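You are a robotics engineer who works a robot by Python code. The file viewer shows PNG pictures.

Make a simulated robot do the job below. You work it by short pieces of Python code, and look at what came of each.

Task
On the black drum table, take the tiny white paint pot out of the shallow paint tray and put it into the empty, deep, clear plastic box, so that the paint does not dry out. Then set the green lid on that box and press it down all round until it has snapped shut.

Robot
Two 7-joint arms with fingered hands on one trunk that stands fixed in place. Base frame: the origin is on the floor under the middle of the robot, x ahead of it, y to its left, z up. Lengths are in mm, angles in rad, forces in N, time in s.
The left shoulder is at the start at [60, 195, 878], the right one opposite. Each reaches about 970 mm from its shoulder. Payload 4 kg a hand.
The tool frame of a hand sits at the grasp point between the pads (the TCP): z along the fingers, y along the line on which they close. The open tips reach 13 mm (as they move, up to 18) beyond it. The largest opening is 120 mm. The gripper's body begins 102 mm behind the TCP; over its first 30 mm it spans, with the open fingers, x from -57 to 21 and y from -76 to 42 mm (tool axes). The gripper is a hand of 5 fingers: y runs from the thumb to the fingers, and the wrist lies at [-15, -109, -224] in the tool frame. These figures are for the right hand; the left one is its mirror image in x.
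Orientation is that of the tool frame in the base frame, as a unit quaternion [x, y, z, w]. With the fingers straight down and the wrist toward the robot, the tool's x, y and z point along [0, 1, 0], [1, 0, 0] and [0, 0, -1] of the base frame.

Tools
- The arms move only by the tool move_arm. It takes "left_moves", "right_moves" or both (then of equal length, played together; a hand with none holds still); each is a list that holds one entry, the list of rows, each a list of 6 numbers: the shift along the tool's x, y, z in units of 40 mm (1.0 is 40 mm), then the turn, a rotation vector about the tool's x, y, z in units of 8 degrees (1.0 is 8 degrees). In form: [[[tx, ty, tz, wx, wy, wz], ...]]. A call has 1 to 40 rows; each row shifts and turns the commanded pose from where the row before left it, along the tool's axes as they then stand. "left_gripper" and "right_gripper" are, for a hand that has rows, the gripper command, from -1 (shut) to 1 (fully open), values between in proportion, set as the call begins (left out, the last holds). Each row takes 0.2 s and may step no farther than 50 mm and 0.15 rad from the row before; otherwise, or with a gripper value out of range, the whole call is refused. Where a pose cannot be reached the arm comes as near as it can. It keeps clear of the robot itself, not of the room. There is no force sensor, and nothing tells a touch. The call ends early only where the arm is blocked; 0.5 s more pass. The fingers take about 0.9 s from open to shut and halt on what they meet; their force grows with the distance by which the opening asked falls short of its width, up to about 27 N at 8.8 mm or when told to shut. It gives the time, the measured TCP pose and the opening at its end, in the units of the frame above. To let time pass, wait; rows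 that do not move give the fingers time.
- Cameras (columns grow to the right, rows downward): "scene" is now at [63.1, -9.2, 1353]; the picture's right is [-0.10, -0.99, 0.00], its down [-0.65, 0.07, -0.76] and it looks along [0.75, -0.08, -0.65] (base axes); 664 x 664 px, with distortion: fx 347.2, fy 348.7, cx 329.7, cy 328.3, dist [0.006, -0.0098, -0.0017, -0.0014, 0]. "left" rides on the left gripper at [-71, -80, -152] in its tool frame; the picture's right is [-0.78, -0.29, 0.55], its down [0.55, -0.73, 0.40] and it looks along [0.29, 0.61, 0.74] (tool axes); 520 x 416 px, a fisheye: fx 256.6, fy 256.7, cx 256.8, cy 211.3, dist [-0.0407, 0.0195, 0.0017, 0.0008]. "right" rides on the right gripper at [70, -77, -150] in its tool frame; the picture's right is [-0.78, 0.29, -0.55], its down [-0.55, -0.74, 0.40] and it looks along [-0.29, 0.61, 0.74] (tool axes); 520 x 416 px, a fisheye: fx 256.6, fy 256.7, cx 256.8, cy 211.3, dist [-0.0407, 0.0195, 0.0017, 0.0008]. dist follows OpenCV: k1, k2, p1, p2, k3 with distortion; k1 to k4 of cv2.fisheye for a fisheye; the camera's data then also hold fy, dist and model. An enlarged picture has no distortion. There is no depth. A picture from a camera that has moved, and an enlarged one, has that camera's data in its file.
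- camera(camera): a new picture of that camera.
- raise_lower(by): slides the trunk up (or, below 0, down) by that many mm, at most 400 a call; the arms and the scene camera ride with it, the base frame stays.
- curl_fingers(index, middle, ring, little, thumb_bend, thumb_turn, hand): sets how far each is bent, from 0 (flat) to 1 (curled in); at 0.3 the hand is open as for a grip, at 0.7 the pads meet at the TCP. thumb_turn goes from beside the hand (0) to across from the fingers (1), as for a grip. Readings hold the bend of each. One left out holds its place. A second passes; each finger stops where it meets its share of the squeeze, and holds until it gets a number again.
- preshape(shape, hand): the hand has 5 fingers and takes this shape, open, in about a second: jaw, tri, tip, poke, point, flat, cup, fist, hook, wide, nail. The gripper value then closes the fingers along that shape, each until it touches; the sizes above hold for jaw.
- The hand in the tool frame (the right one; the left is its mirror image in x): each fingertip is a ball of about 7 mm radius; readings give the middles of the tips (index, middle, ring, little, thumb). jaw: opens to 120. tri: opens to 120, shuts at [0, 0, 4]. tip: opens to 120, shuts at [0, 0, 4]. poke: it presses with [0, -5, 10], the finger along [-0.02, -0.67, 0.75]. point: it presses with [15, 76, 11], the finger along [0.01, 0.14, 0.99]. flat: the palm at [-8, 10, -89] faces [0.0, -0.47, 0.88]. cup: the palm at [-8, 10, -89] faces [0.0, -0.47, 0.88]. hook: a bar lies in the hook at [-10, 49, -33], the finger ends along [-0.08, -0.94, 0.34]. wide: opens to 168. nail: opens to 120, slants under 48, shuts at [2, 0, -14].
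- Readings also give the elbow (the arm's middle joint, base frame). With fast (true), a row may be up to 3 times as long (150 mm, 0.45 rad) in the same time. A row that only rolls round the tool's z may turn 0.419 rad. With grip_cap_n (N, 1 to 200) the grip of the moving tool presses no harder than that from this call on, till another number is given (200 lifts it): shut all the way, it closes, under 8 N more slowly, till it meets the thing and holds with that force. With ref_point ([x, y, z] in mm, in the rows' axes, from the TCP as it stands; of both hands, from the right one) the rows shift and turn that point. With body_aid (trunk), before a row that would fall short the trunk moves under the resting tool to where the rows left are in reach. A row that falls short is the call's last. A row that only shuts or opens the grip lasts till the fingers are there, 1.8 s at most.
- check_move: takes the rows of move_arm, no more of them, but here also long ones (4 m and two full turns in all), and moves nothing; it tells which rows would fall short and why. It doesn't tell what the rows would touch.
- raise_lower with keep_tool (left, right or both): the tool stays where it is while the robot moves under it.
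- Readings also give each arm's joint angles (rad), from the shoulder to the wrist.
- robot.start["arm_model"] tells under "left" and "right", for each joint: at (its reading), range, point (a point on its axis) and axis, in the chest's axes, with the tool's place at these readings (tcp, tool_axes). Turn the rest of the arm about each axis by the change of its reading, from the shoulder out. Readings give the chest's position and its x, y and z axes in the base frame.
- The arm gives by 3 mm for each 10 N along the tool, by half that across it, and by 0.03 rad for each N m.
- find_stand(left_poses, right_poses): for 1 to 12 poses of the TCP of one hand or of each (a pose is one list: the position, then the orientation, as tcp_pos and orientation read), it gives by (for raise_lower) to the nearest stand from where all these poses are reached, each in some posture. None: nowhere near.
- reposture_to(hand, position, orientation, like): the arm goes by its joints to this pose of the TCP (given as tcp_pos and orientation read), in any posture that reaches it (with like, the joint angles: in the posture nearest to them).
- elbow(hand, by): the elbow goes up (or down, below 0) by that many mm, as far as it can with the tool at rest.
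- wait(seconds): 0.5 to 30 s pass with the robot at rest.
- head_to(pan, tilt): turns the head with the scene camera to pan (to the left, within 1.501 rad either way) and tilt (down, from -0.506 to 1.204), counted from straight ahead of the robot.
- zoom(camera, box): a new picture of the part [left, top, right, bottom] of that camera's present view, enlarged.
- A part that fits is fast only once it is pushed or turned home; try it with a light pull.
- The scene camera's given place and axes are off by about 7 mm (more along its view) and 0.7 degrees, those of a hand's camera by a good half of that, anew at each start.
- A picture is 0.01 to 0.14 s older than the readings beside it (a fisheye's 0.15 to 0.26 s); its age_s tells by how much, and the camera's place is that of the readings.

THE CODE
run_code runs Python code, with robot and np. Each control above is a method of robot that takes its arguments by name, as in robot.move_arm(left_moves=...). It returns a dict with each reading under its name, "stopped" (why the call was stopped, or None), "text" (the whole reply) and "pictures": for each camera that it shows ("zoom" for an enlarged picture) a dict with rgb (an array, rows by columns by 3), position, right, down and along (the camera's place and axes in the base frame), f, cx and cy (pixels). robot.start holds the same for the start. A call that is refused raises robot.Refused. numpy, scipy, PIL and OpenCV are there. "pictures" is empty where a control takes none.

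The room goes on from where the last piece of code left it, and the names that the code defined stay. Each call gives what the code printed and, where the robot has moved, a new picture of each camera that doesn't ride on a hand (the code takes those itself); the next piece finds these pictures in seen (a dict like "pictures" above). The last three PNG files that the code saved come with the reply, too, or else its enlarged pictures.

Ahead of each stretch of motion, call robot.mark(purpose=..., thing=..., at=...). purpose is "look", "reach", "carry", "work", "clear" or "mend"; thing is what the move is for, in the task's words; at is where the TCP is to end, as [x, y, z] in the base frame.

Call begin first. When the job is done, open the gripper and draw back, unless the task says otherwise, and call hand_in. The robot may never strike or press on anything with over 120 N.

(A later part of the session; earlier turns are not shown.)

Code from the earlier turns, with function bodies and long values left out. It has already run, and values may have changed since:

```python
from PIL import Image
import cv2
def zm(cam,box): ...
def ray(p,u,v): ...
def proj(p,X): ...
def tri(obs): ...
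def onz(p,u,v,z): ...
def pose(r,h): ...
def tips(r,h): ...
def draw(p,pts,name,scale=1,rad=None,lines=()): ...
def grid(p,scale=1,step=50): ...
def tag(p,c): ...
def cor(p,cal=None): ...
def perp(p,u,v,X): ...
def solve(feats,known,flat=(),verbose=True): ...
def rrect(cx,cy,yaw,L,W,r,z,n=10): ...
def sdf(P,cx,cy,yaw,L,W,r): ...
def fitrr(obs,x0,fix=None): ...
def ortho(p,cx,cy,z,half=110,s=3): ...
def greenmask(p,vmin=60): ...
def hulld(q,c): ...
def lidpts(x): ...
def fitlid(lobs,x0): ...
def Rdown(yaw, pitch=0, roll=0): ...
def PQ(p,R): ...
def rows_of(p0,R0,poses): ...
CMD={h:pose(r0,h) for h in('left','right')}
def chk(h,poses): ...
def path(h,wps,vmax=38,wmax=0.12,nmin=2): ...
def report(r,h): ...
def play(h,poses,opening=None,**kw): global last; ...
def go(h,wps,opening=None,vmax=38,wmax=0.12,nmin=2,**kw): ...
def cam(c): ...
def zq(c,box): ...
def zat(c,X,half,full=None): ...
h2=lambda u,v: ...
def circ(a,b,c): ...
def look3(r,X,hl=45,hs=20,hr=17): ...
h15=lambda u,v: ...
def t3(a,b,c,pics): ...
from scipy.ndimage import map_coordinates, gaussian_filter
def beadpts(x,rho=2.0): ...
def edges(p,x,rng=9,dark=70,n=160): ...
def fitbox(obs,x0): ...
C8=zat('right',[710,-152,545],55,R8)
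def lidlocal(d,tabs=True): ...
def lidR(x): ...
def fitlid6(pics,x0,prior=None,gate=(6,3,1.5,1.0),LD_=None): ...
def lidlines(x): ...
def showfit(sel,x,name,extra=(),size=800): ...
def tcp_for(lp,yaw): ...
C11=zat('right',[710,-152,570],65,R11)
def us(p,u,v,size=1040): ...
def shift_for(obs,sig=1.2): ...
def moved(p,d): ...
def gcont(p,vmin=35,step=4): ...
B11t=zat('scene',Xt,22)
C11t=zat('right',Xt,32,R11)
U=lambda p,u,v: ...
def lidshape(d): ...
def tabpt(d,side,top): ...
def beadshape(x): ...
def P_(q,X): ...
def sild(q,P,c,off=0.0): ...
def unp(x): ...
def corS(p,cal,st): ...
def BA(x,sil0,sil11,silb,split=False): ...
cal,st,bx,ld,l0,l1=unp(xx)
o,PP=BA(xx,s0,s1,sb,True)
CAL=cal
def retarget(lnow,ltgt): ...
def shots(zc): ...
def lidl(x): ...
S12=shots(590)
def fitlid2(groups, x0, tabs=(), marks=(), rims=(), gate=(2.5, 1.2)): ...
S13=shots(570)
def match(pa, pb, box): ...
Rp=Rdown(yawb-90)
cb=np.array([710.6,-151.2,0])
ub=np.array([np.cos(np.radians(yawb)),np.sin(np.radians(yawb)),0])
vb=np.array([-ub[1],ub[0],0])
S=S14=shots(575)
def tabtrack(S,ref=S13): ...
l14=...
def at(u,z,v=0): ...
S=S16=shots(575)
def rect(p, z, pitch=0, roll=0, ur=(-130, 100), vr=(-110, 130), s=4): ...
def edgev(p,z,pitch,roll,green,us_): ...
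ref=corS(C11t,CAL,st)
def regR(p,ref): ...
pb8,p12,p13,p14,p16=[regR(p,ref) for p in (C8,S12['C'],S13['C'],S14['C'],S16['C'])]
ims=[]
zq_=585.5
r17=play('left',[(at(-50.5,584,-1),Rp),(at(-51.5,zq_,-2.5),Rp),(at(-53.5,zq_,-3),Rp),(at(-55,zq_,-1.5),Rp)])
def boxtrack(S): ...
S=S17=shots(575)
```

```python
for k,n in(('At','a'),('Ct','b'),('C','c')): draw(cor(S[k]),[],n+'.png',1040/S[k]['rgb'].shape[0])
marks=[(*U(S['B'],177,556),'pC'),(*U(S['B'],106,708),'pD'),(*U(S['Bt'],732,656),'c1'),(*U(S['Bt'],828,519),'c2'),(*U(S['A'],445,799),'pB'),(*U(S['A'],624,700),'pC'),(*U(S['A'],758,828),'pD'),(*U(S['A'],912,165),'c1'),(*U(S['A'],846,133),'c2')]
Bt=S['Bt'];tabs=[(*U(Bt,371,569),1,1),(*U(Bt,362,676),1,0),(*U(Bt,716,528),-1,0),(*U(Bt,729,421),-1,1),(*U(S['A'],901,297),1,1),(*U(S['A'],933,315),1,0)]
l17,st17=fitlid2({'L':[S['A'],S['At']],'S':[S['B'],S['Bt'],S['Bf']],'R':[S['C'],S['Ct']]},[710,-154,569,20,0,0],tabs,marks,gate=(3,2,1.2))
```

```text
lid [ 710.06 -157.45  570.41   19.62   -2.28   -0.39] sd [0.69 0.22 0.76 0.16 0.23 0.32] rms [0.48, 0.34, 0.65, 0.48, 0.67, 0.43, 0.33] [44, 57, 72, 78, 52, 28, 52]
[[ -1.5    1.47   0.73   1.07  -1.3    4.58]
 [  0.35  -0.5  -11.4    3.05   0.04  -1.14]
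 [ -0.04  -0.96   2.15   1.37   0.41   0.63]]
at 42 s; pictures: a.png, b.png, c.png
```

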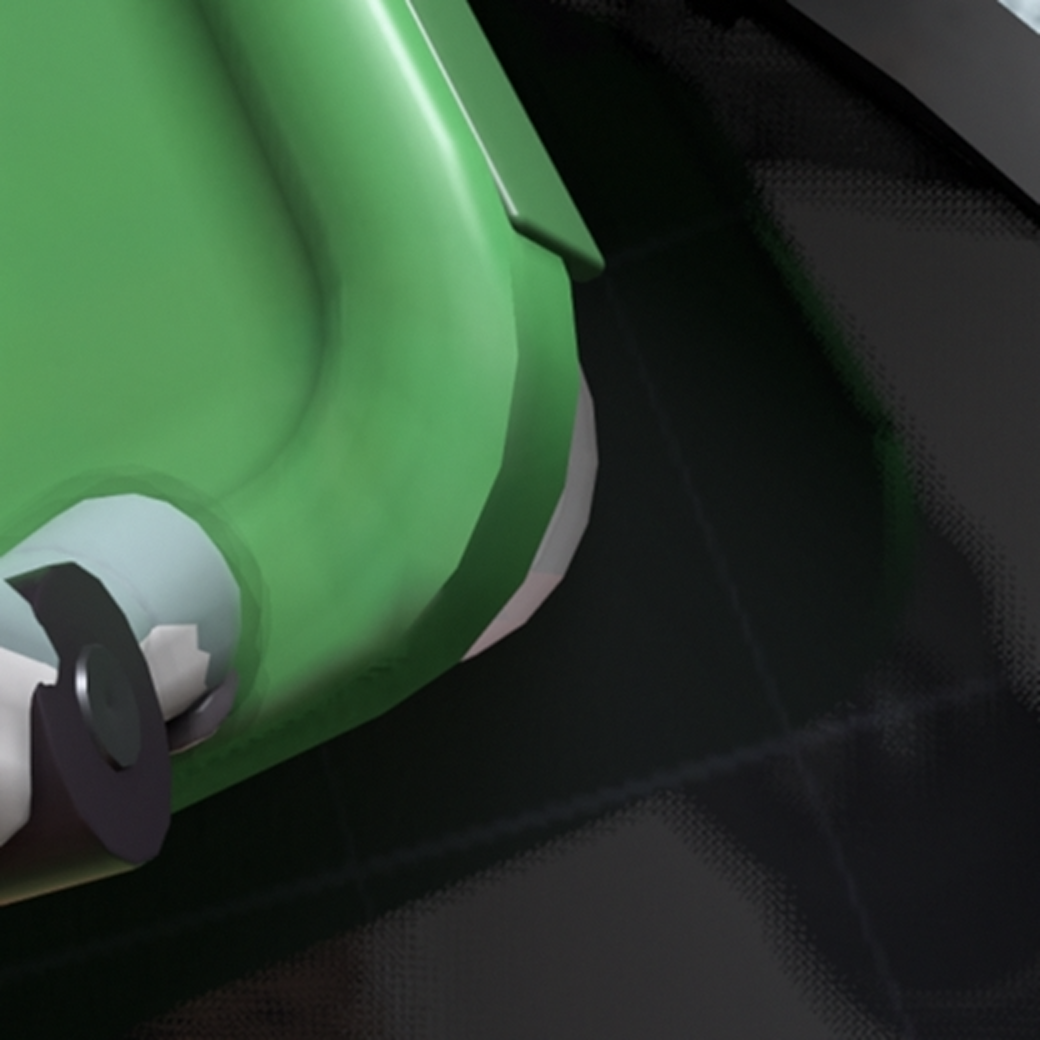

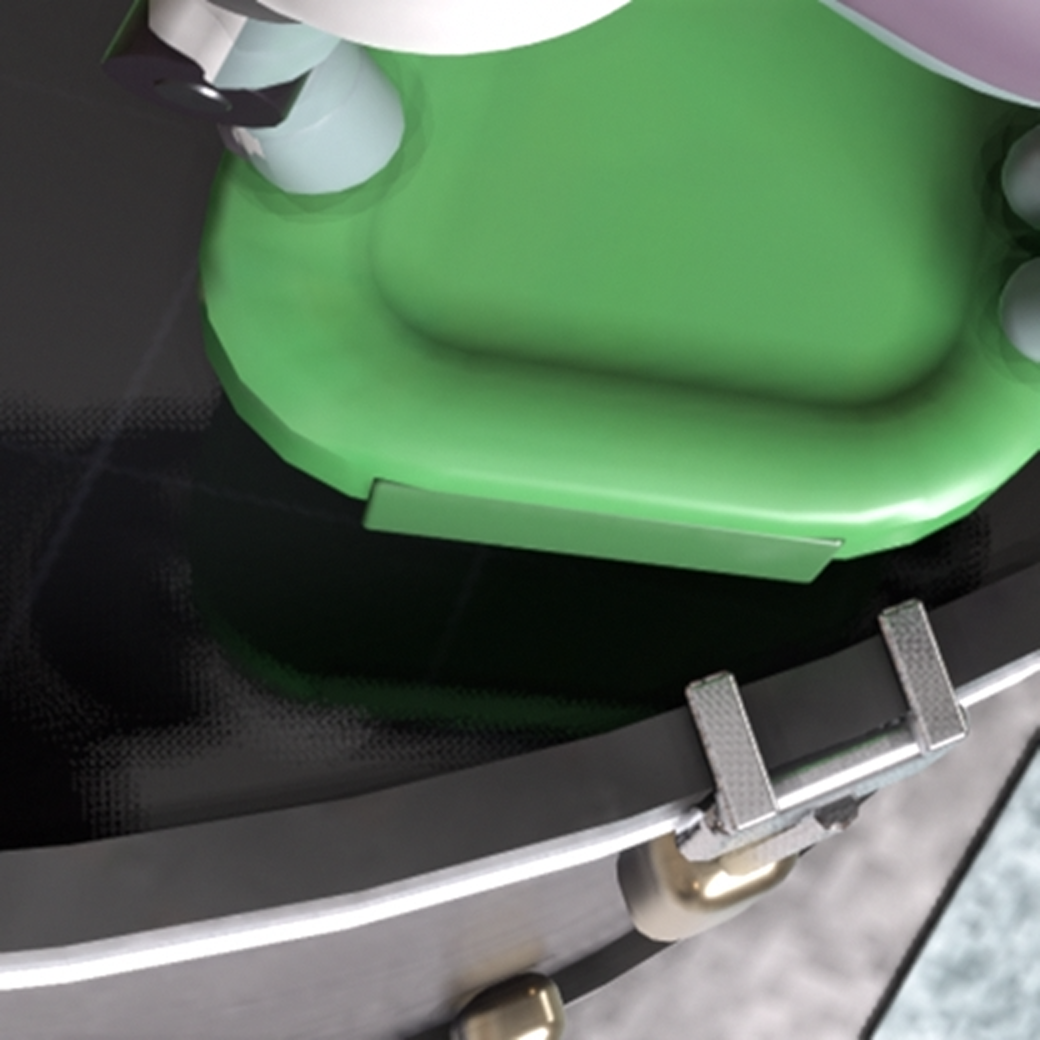

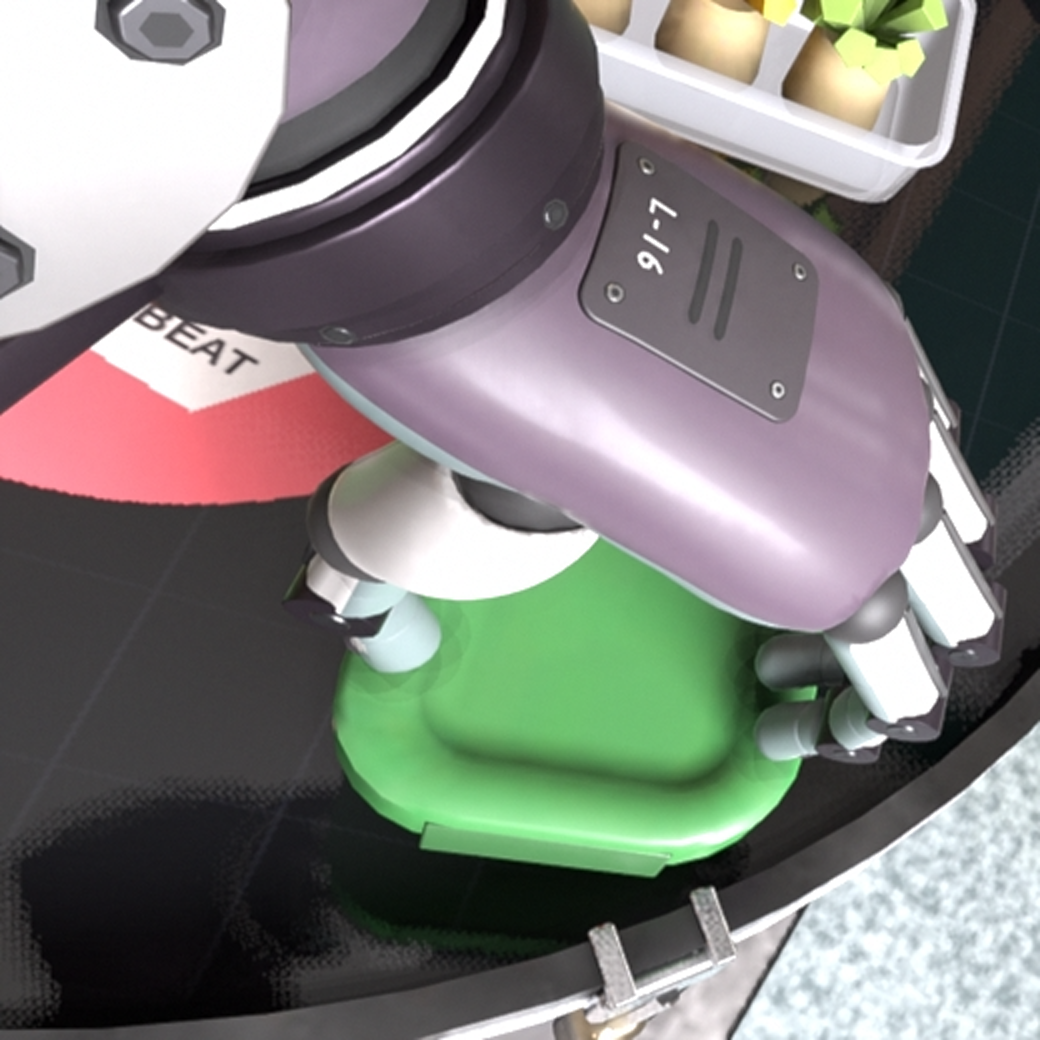

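```python
Ct,At=S['Ct'],S['At']
tabs=[(*U(Bt,371,569),1,1),(*U(Bt,362,676),1,0),(*U(Bt,716,528),-1,0),(*U(Bt,729,421),-1,1),(*U(At,520,219),1,1),(*U(At,606,265),1,0),(*U(Ct,377,484),1,1),(*U(Ct,364,528),1,0),(*U(Ct,811,583),-1,0),(*U(Ct,843,544),-1,1)]
marks+=[(*U(Ct,708,678),'c1'),(*U(Ct,900,606),'c2'),(*U(S['C'],191,412),'pD')]
print(tri([(cor(Bt),*us(Bt,371,569)),(cor(At),*us(At,520,219)),(cor(Ct),*us(Ct,377,484))]))
l17,st17=fitlid2({'L':[S['A'],S['At']],'S':[S['B'],S['Bt'],S['Bf']],'R':[S['C'],S['Ct']]},[708,-155.5,570,20,1,0],tabs,marks,gate=(3,2,1.2))
for k,n in(('A','a'),('B','b')): draw(corS(S[k],CAL,st17),[],n+'.png',1040/S[k]['rgb'].shape[0],lines=lidl(l17))
for p in S.values(): print(p['cam'],p['position'],p['age_s'])
```

```text
(array([ 620.71, -162.52,  563.24]), array([2.81, 2.44, 0.67]))
lid [ 708.59 -157.93  571.05   19.61   -2.52   -0.38] sd [0.29 0.18 0.45 0.14 0.19 0.31] rms [0.47, 0.37, 0.65, 0.47, 0.56, 0.66, 0.82] [45, 58, 71, 75, 52, 37, 76]
[[ -0.3    0.52   0.12   0.19  -1.92   8.24]
 [  0.49  -0.6  -14.9    2.86   0.09  -1.38]
 [  0.14  -1.02   0.82   0.58   0.77  -0.18]]
left [ 565.8 -124.1  736.9] 0.192
scene [  63.6  -10.2 1352.1] 0.032
right [ 543.7 -202.1  926. ] 0.187
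left [ 565.8 -124.1  736.9] 0.192
scene [  63.6  -10.2 1352.1] 0.032
right [ 543.7 -202.1  926. ] 0.187
scene [  63.6  -10.2 1352.1] 0.032
at 42 s; pictures: a.png, b.png
```

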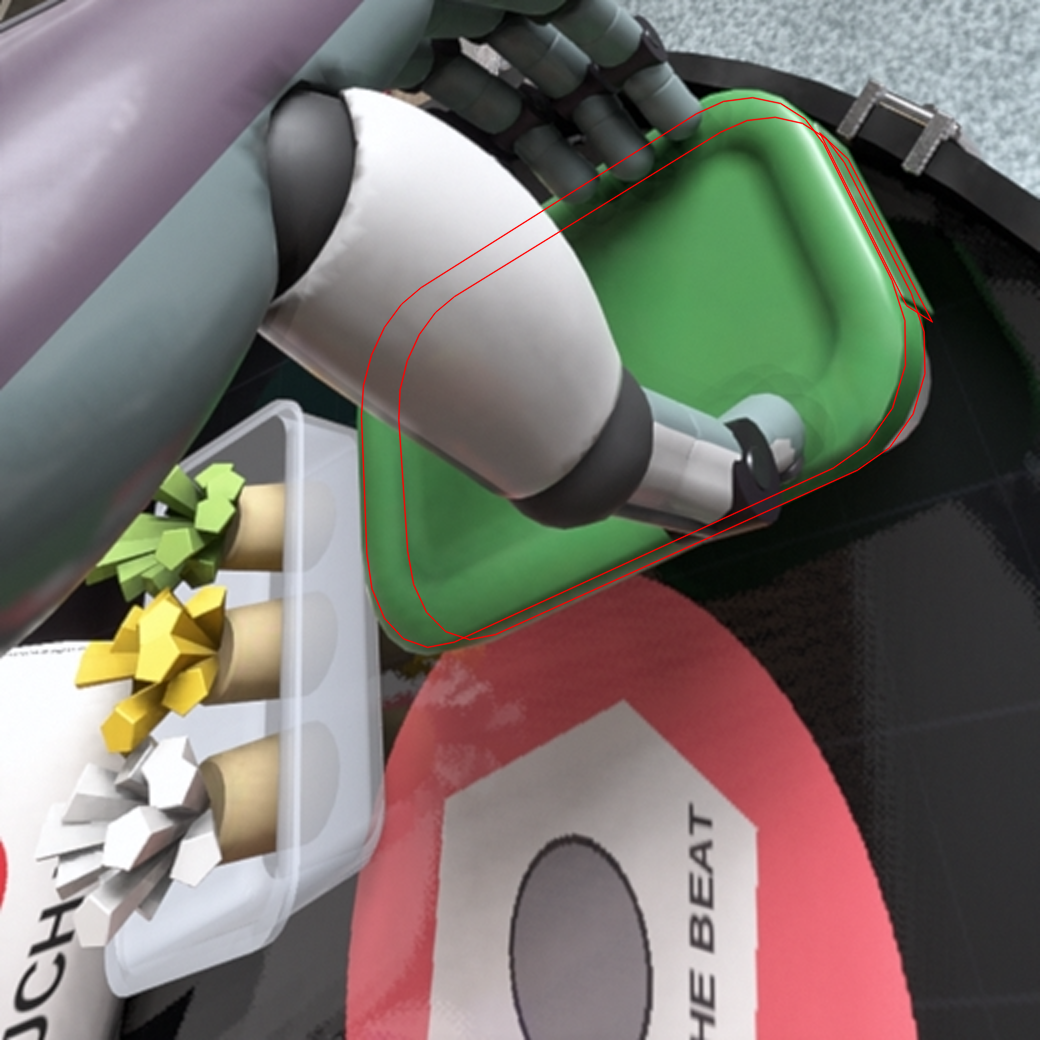

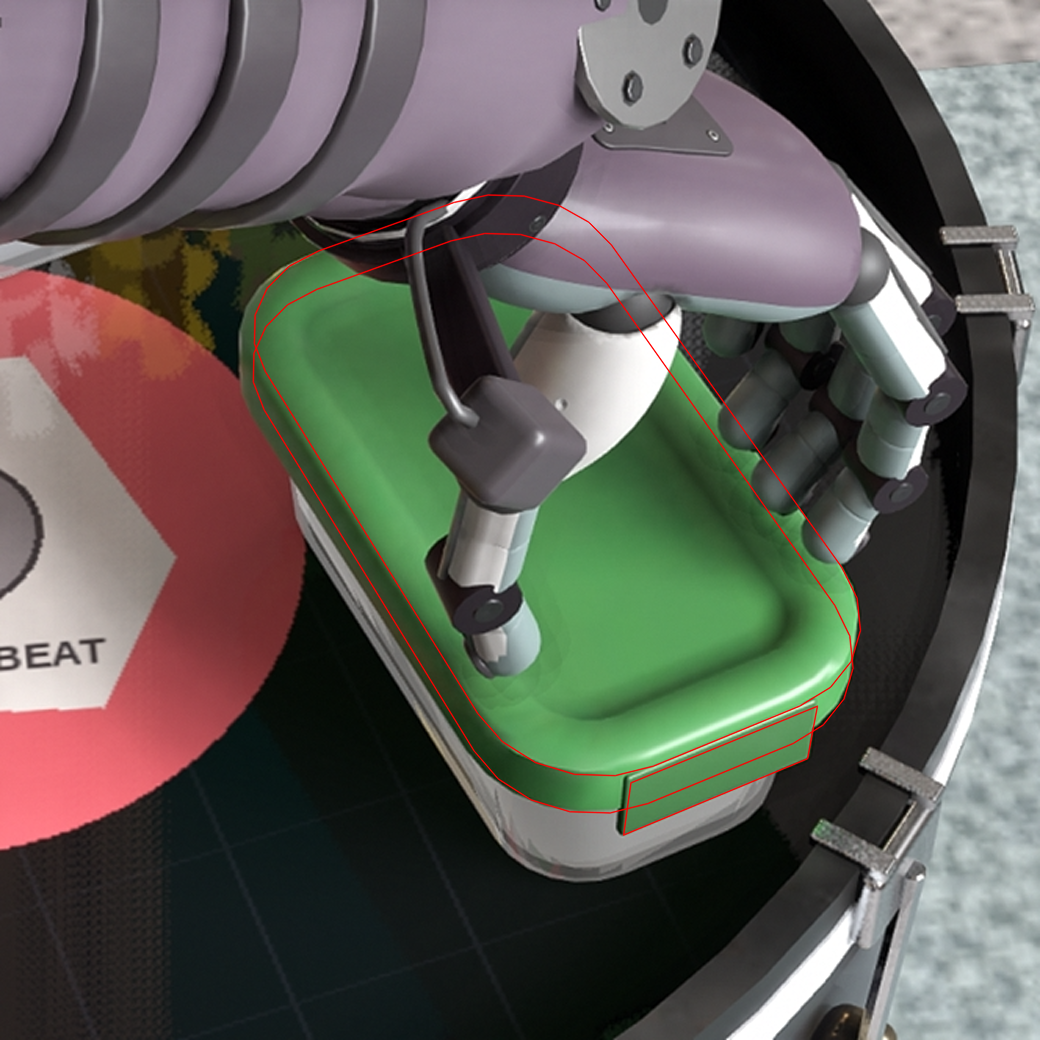

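```python
r=robot.wait(seconds=0.5);report(r,'left')
S=S18=shots(575);tabtrack(S,S13);boxtrack(S)
for k,n in(('A','a'),('Bt','b'),('Ct','c')): draw(cor(S[k]),[],n+'.png',1040/S[k]['rgb'].shape[0])
```

```text
left t 42.6 stopped None tcp [ 658.9 -172.6  585.5] err [-0.6 -0.7  0. ] rot err(deg) [0.   0.   0.31] open 65.5 chest z 876.8
  tips [[-5.6, 39.9, 5.2], [11.2, 39.9, 5.3], [26.7, 39.8, -0.2], [42.1, 43.4, -15.0], [-0.5, -39.2, 4.1]] bend [0.48, 0.48, 0.48, 0.48, 0.48, 1.0]
Bt tab shift px [21.64 57.2 ] 0.9 0.98
Bt tab shift px [19.94 67.89] 0.98 0.98
Ct tab shift px [13.65 38.23] 0.98 0.99
Ct tab shift px [ 1.26 40.44] 0.98 0.99
box shift px [18.03 -5.91] 0.995
box shift px [19.7  -3.39] 0.988
at 43 s; pictures: scene, a.png, b.png, c.png
```

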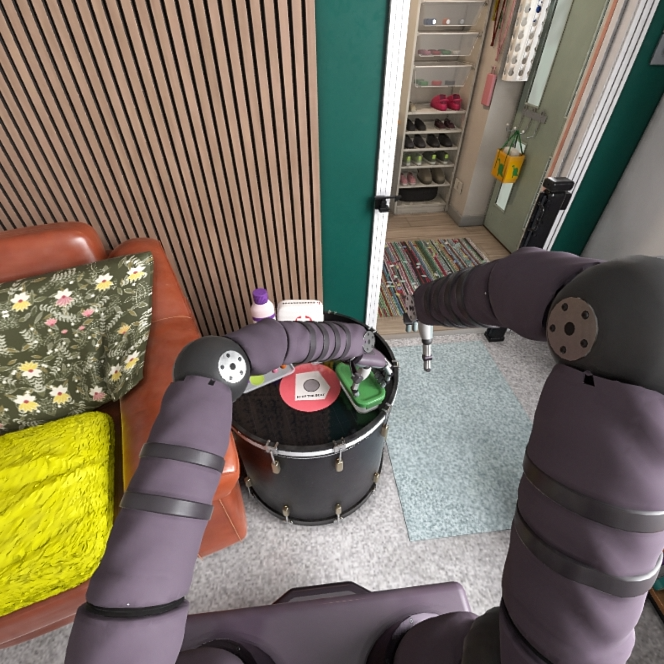

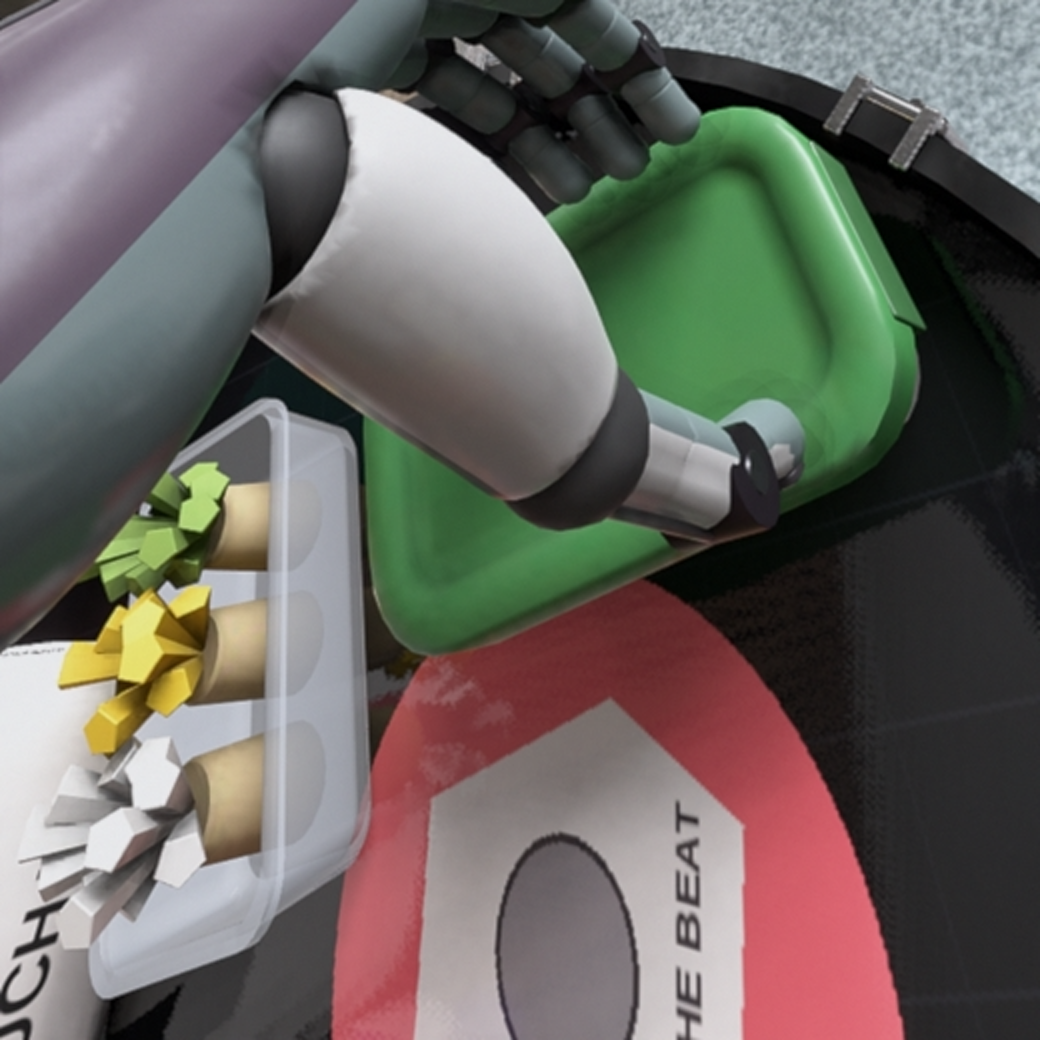

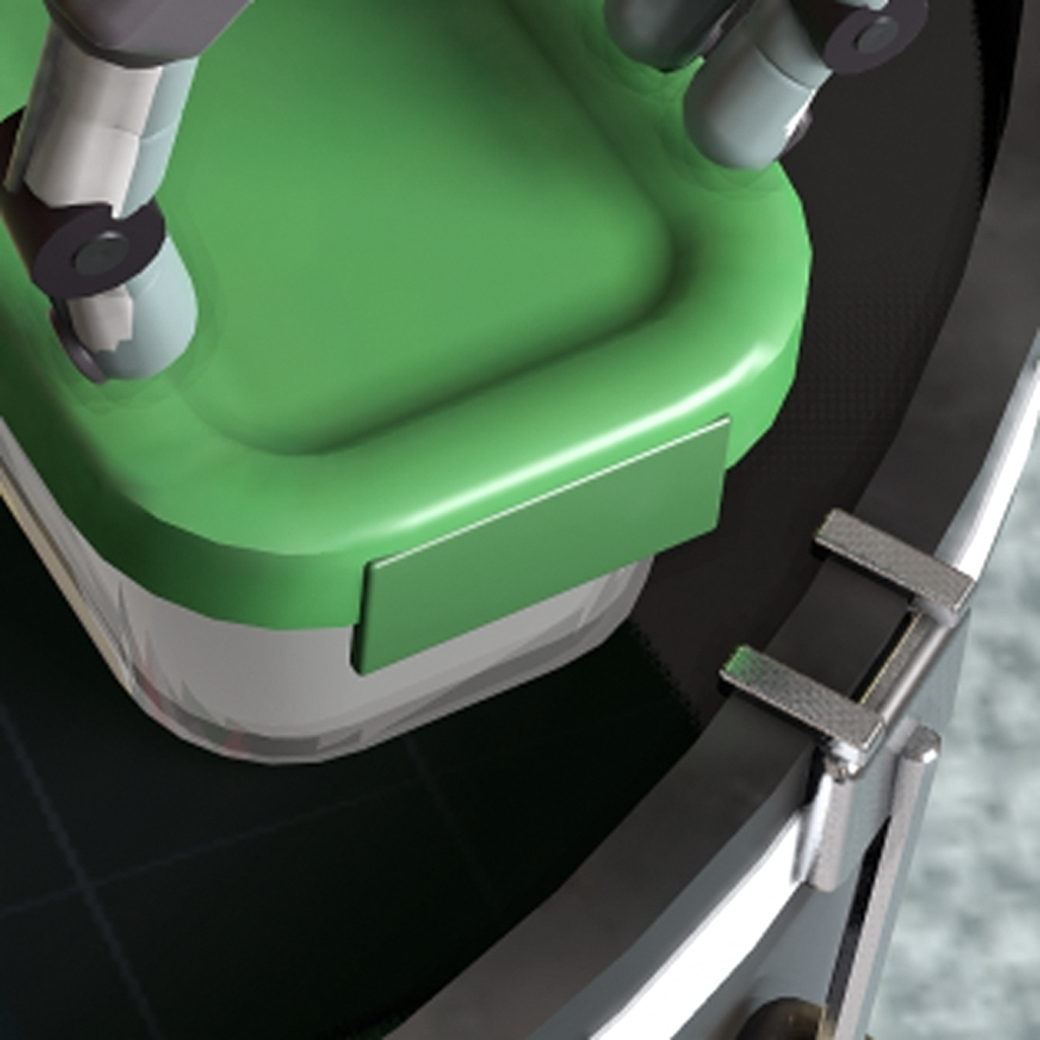

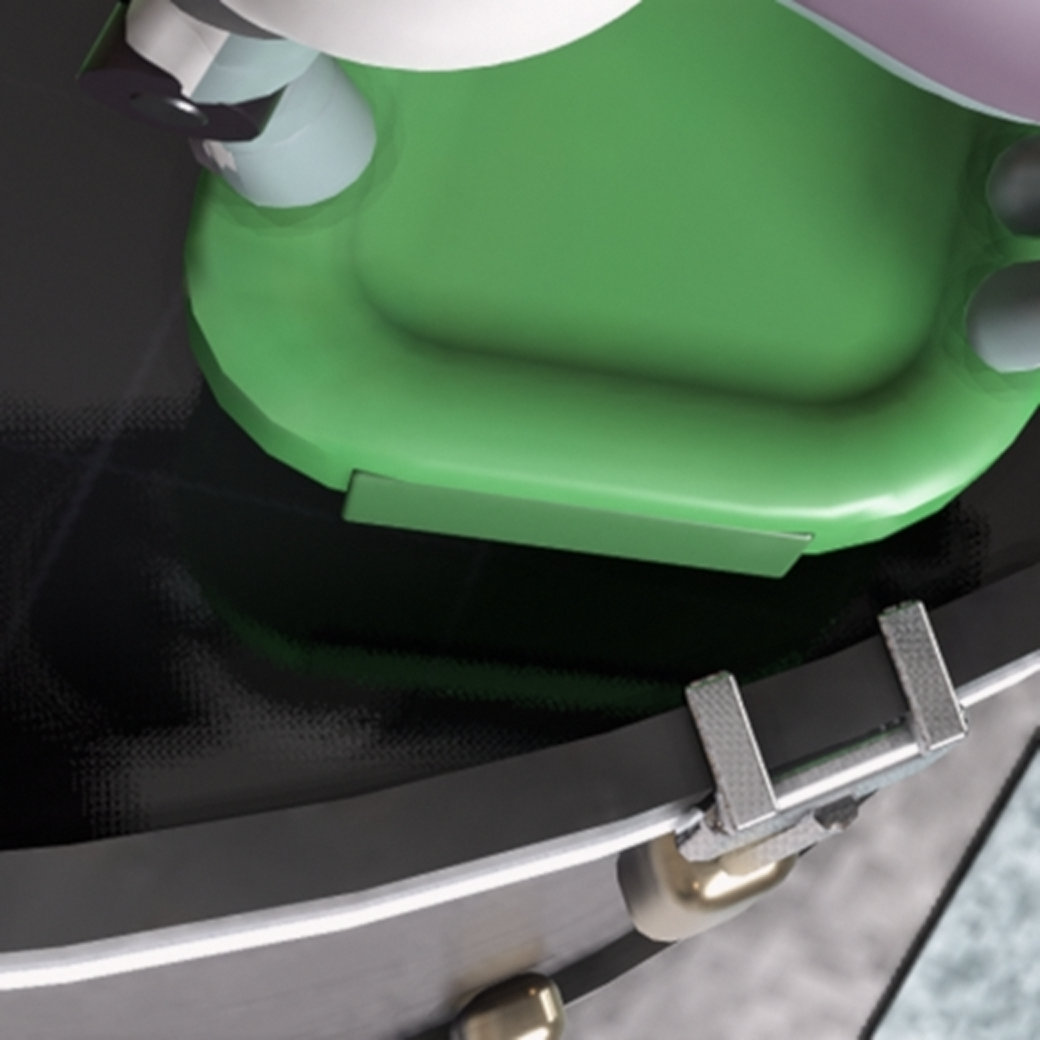

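```python
Bt,Ct,A=S['Bt'],S['Ct'],S['A']
marks=[(*U(S['B'],177,556),'pC'),(*U(S['B'],106,708),'pD'),(*U(Bt,732,656),'c1'),(*U(Bt,828,519),'c2'),(*U(A,431,798),'pB'),(*U(A,611,698),'pC'),(*U(A,745,826),'pD'),(*U(A,898,162),'c1'),(*U(A,832,128),'c2'),(*U(Ct,708,678),'c1'),(*U(Ct,900,606),'c2'),(*U(S['C'],191,412),'pD')]
tabs=[(*U(Bt,371,569),1,1),(*U(Bt,362,676),1,0),(*U(Bt,716,528),-1,0),(*U(Bt,729,421),-1,1),(*U(A,894,315),1,1),(*U(A,927,329),1,0),(*U(Ct,356,474),1,1),(*U(Ct,343,519),1,0),(*U(Ct,783,578),-1,0),(*U(Ct,813,538),-1,1)]
l18,st18=fitlid2({'L':[S['A'],S['At']],'S':[S['B'],S['Bt'],S['Bf']],'R':[S['C'],S['Ct']]},[709,-154.5,568,20,0,0],tabs,marks,gate=(3,2,1.2))
for k,n in(('A','a'),('B','b')): draw(corS(S[k],CAL,st18),[],n+'.png',1040/S[k]['rgb'].shape[0],lines=lidl(l18))
```

```text
lid [ 709.71 -155.88  567.66   19.25   -0.12   -0.06] sd [0.21 0.15 0.37 0.11 0.14 0.26] rms [0.62, 0.61, 0.46, 0.31, 0.69, 0.47, 0.29] [64, 62, 69, 83, 38, 32, 53]
[[-0.29  0.64  2.2   0.2  -1.13 -0.76]
 [ 0.11 -0.21 -0.18 -0.32  0.25 -1.  ]
 [ 0.48 -0.41  0.23  0.04  1.18  1.67]]
at 43 s; pictures: a.png, b.png
```

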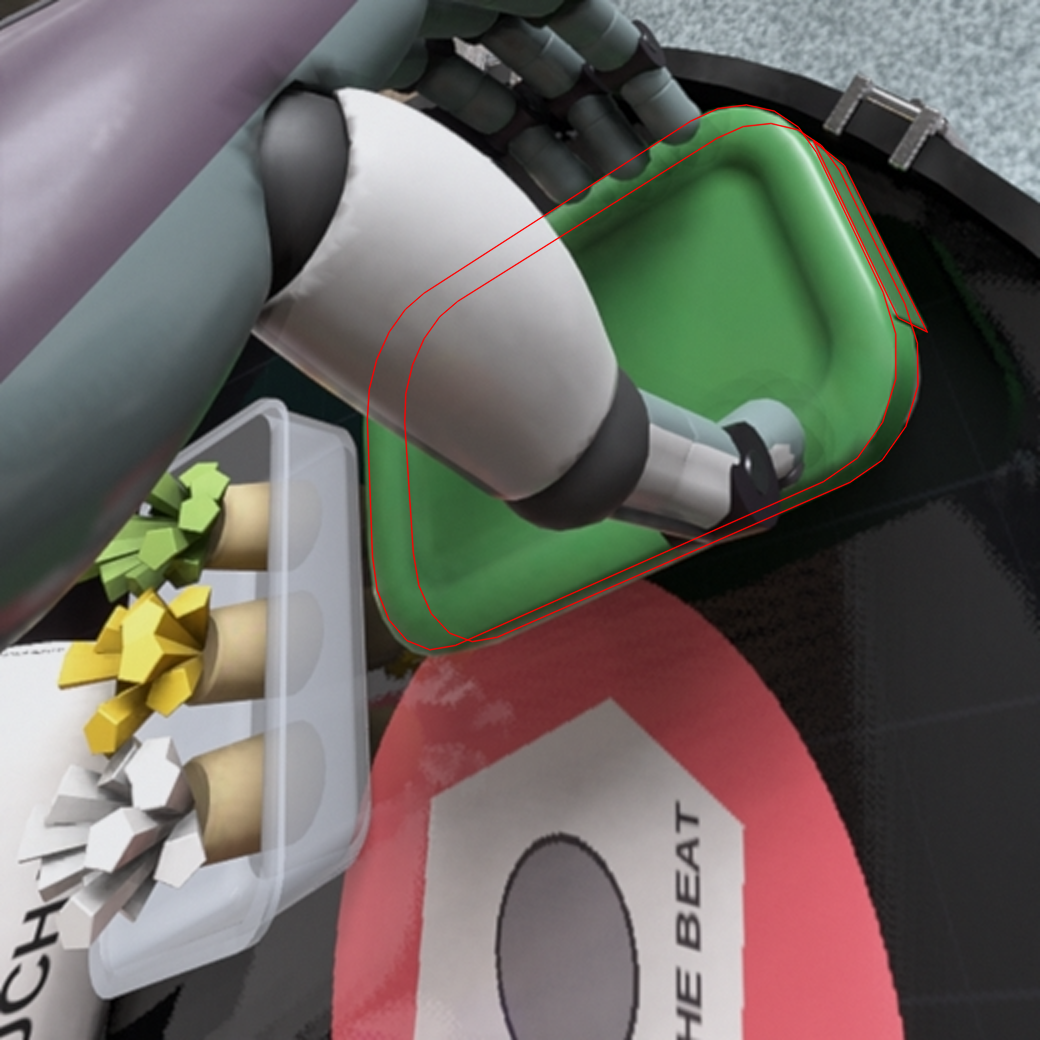

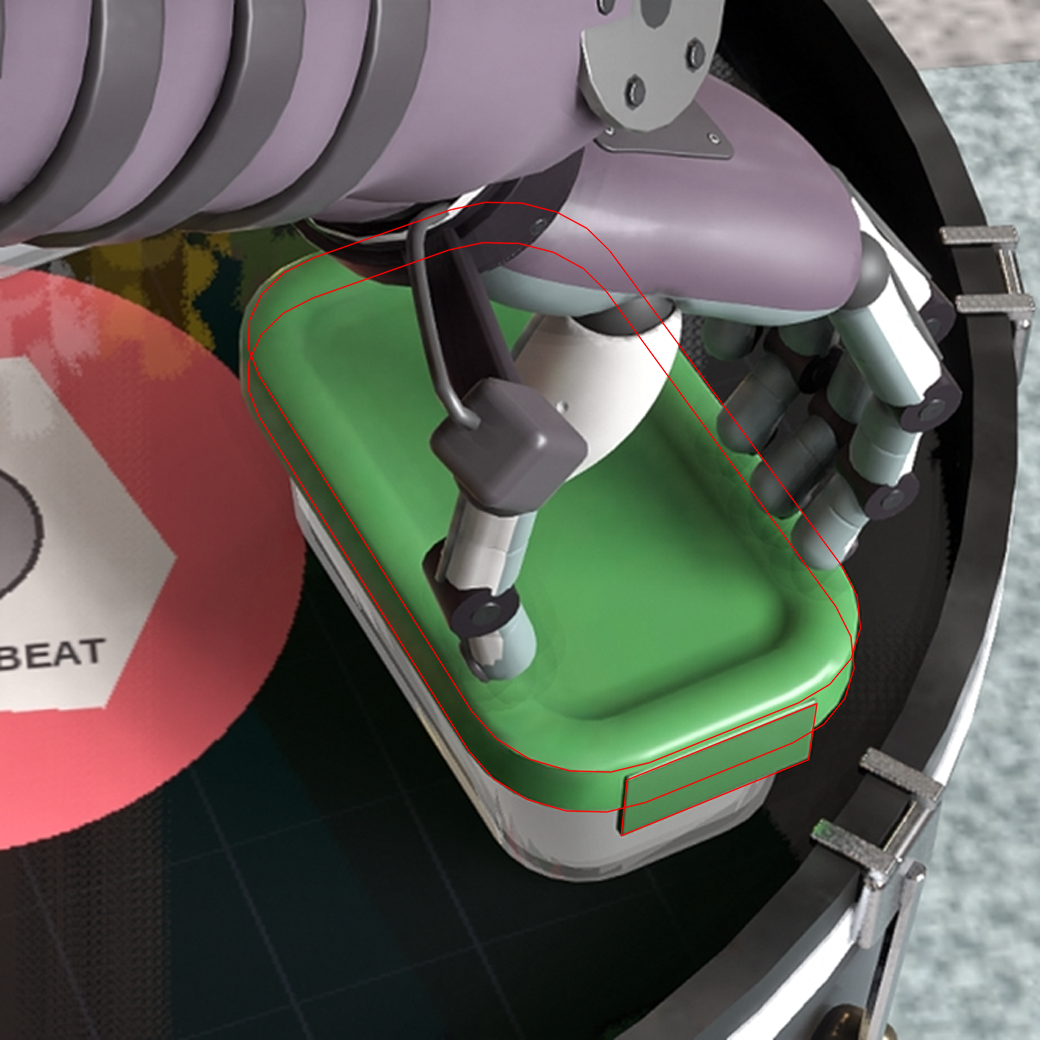

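```python
yawb=19.4;Rp=Rdown(yawb-90);cb=np.array([709.7,-155.7,0]);ub=np.array([np.cos(np.radians(yawb)),np.sin(np.radians(yawb)),0]);vb=np.array([-ub[1],ub[0],0])
def at(u,z,v=0): return cb+ub*u+vb*v+[0,0,z]+np.array([0,0.5,0])
print(CMD['left'][0],at(-53,580))
robot.mark(purpose='work',thing='green lid',at=[float(v) for v in at(-53,576)])
r19=play('left',[(at(-53,z),Rp) for z in(581.5,578,574.5,571,568,567,567)])
def lidtrack(S,ref=S18):
    for k,cl,tbs in(('Bt',[710,490,990,760],([340,550,420,690],[670,405,745,545])),('Ct',[670,590,985,850],([330,460,420,535],[750,515,830,595])),('B',[795,735,950,900],([232,265,300,420],))):
        c,sc=match(ref[k],S[k],cl)
        for bb in tbs:
            d,s2=match(ref[k],S[k],bb);print(k,bb,'shift px',d-c,round(s2,2),round(sc,2))
    c,sc=match(ref['Bt'],S['Bt'],[710,490,990,760])
    for bb in([150,700,400,780],[500,600,650,700]):
        d,s2=match(ref['Bt'],S['Bt'],bb);print('box shift px',d-c,round(s2,3))
S=S19=shots(575);lidtrack(S)
for k,n in(('A','a'),('B','b'),('Bt','c')): draw(cor(S[k]),[],n+'.png',1040/S[k]['rgb'].shape[0],lines=lidl(l18))
```

```text
[ 659.5 -171.9  585.5] [ 659.71 -172.8   580.  ]
left t 44.2 stopped None tcp [ 662.6 -173.5  578.4] err [ 2.89 -0.7  11.4 ] rot err(deg) [ 0.    0.   -0.17] open 65.5 chest z 877.1
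  tips [[-6.0, 39.2, 4.6], [11.1, 39.6, 3.2], [26.7, 39.8, -0.2], [42.1, 43.4, -15.0], [-0.5, -40.9, 4.7]] bend [0.49, 0.48, 0.48, 0.48, 0.48, 1.0]
Bt [340, 550, 420, 690] shift px [ 0.82 -1.24] 0.99 0.99
Bt [670, 405, 745, 545] shift px [ 0.18 -1.42] 0.99 0.99
Ct [330, 460, 420, 535] shift px [ 3.45 -1.07] 1.0 0.99
Ct [750, 515, 830, 595] shift px [ 2.65 -2.19] 1.0 0.99
B [232, 265, 300, 420] shift px [-0.7  1.5] 0.99 0.99
box shift px [ 0.59 -0.58] 0.999
box shift px [-0.44 -0.55] 0.999
at 44 s; pictures: scene, a.png, b.png, c.png
```

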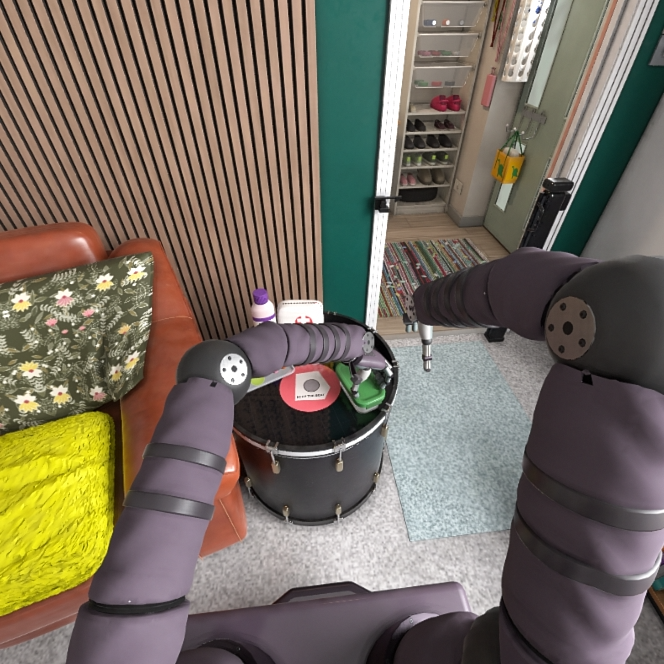

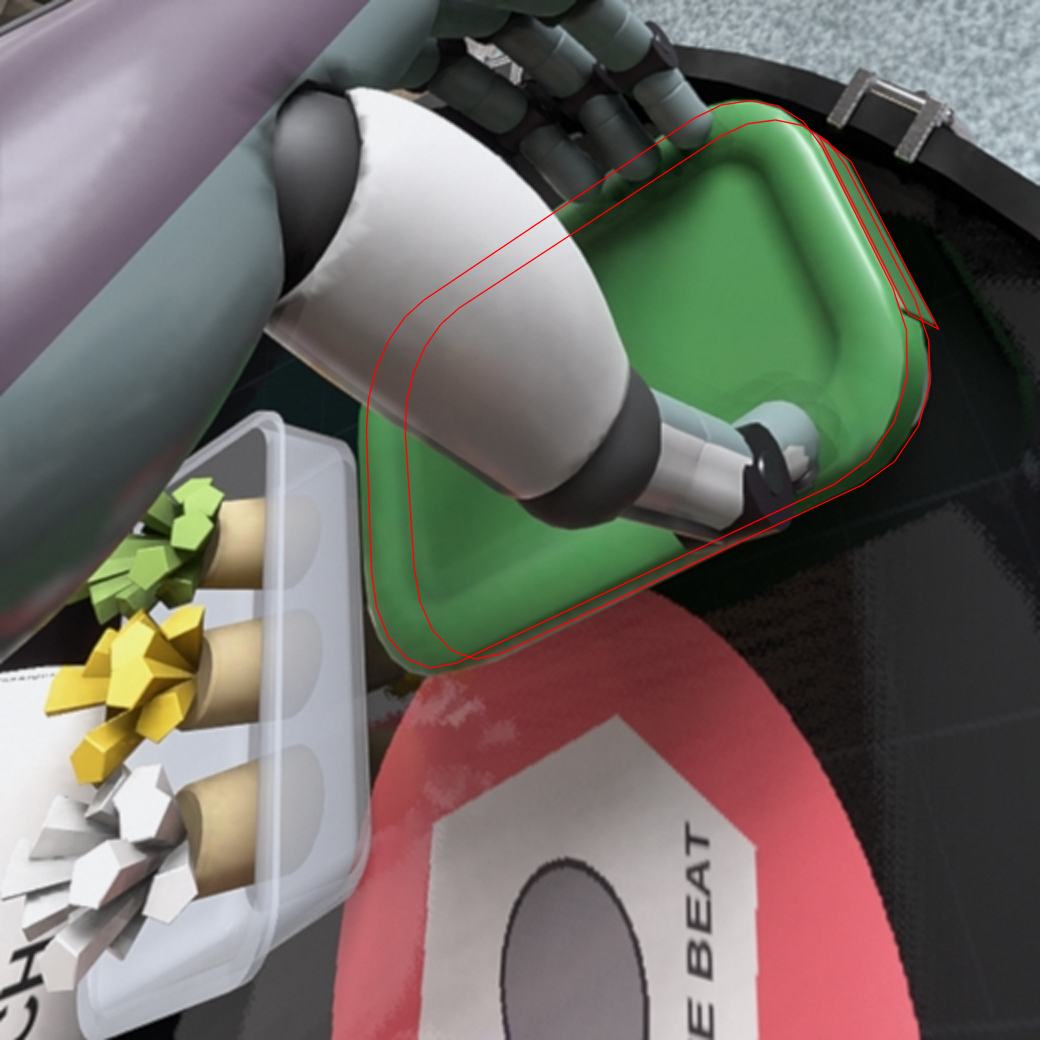

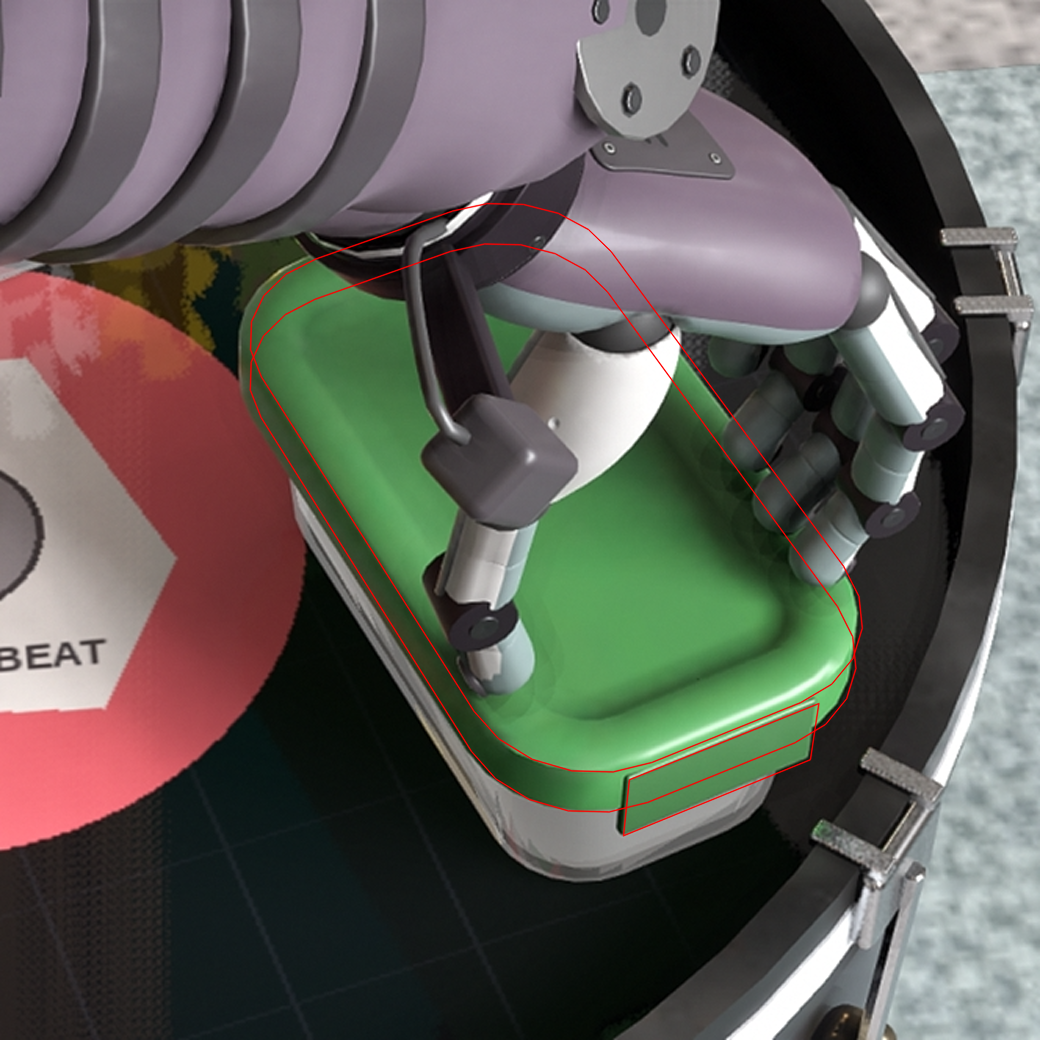

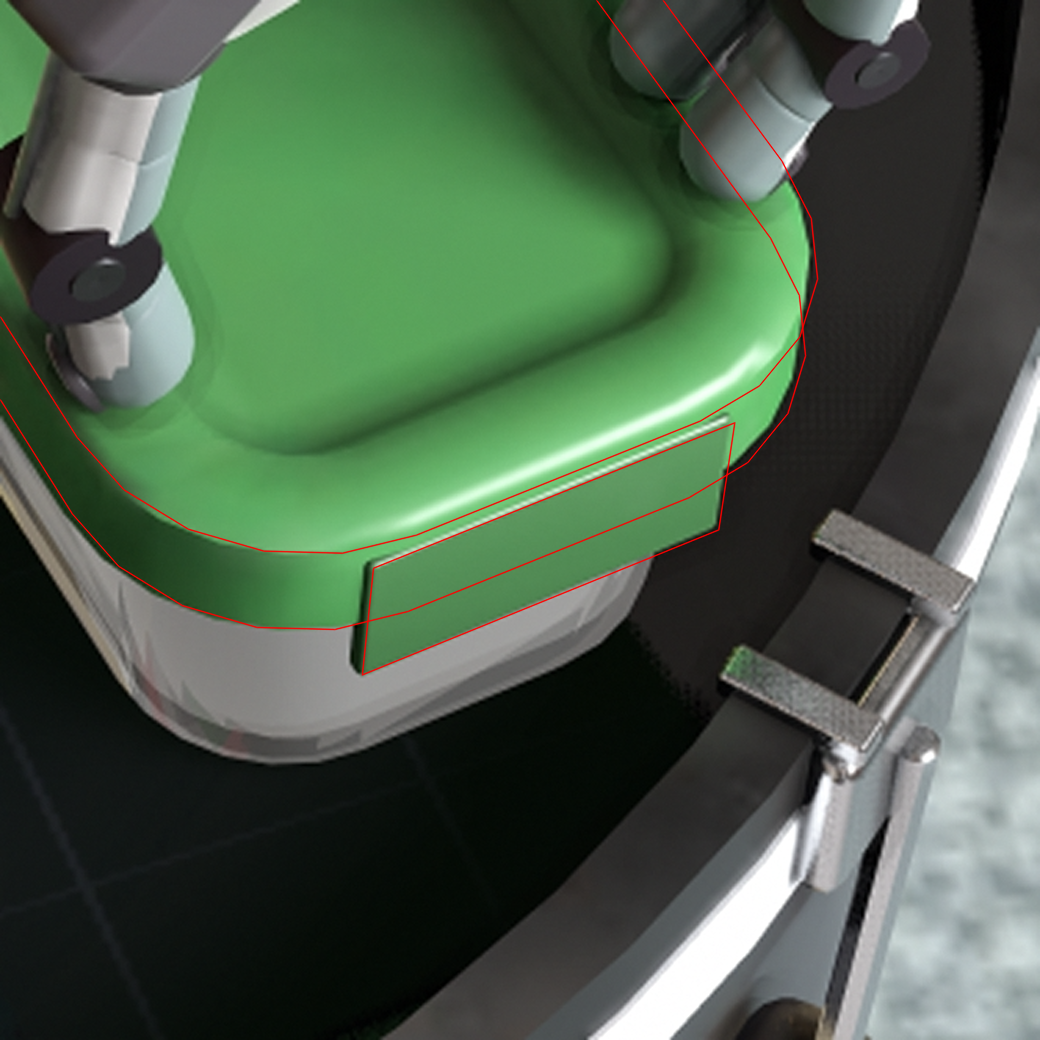

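```python
r20=play('left',[(at(-53.5,z),Rp) for z in(565,563,561,561)])
S=S20=shots(575);lidtrack(S)
for k,n in(('A','a'),('B','b'),('Bt','c')): draw(cor(S[k]),[],n+'.png',1040/S[k]['rgb'].shape[0],lines=lidl(l18))
```

```text
left t 45.6 stopped None tcp [ 662.6 -174.   578.4] err [ 3.36 -1.03 17.4 ] rot err(deg) [-0.21 -0.15 -0.06] open 65.6 chest z 877.2
  tips [[-6.0, 39.2, 4.6], [11.5, 38.7, 5.1], [26.7, 39.8, -0.2], [42.1, 43.4, -15.0], [-0.3, -42.1, 3.9]] bend [0.49, 0.49, 0.48, 0.48, 0.48, 1.0]
Bt [340, 550, 420, 690] shift px [ 2.31 -1.65] 0.98 0.99
Bt [670, 405, 745, 545] shift px [ 0.54 -1.72] 1.0 0.99
Ct [330, 460, 420, 535] shift px [ 5.16 -0.65] 1.0 0.99
Ct [750, 515, 830, 595] shift px [ 3.97 -1.71] 1.0 0.99
B [232, 265, 300, 420] shift px [0.06 1.25] 0.99 0.99
box shift px [ 1.88 -0.86] 0.996
box shift px [-0.45 -0.75] 0.999
at 46 s; pictures: scene, a.png, b.png, c.png
```

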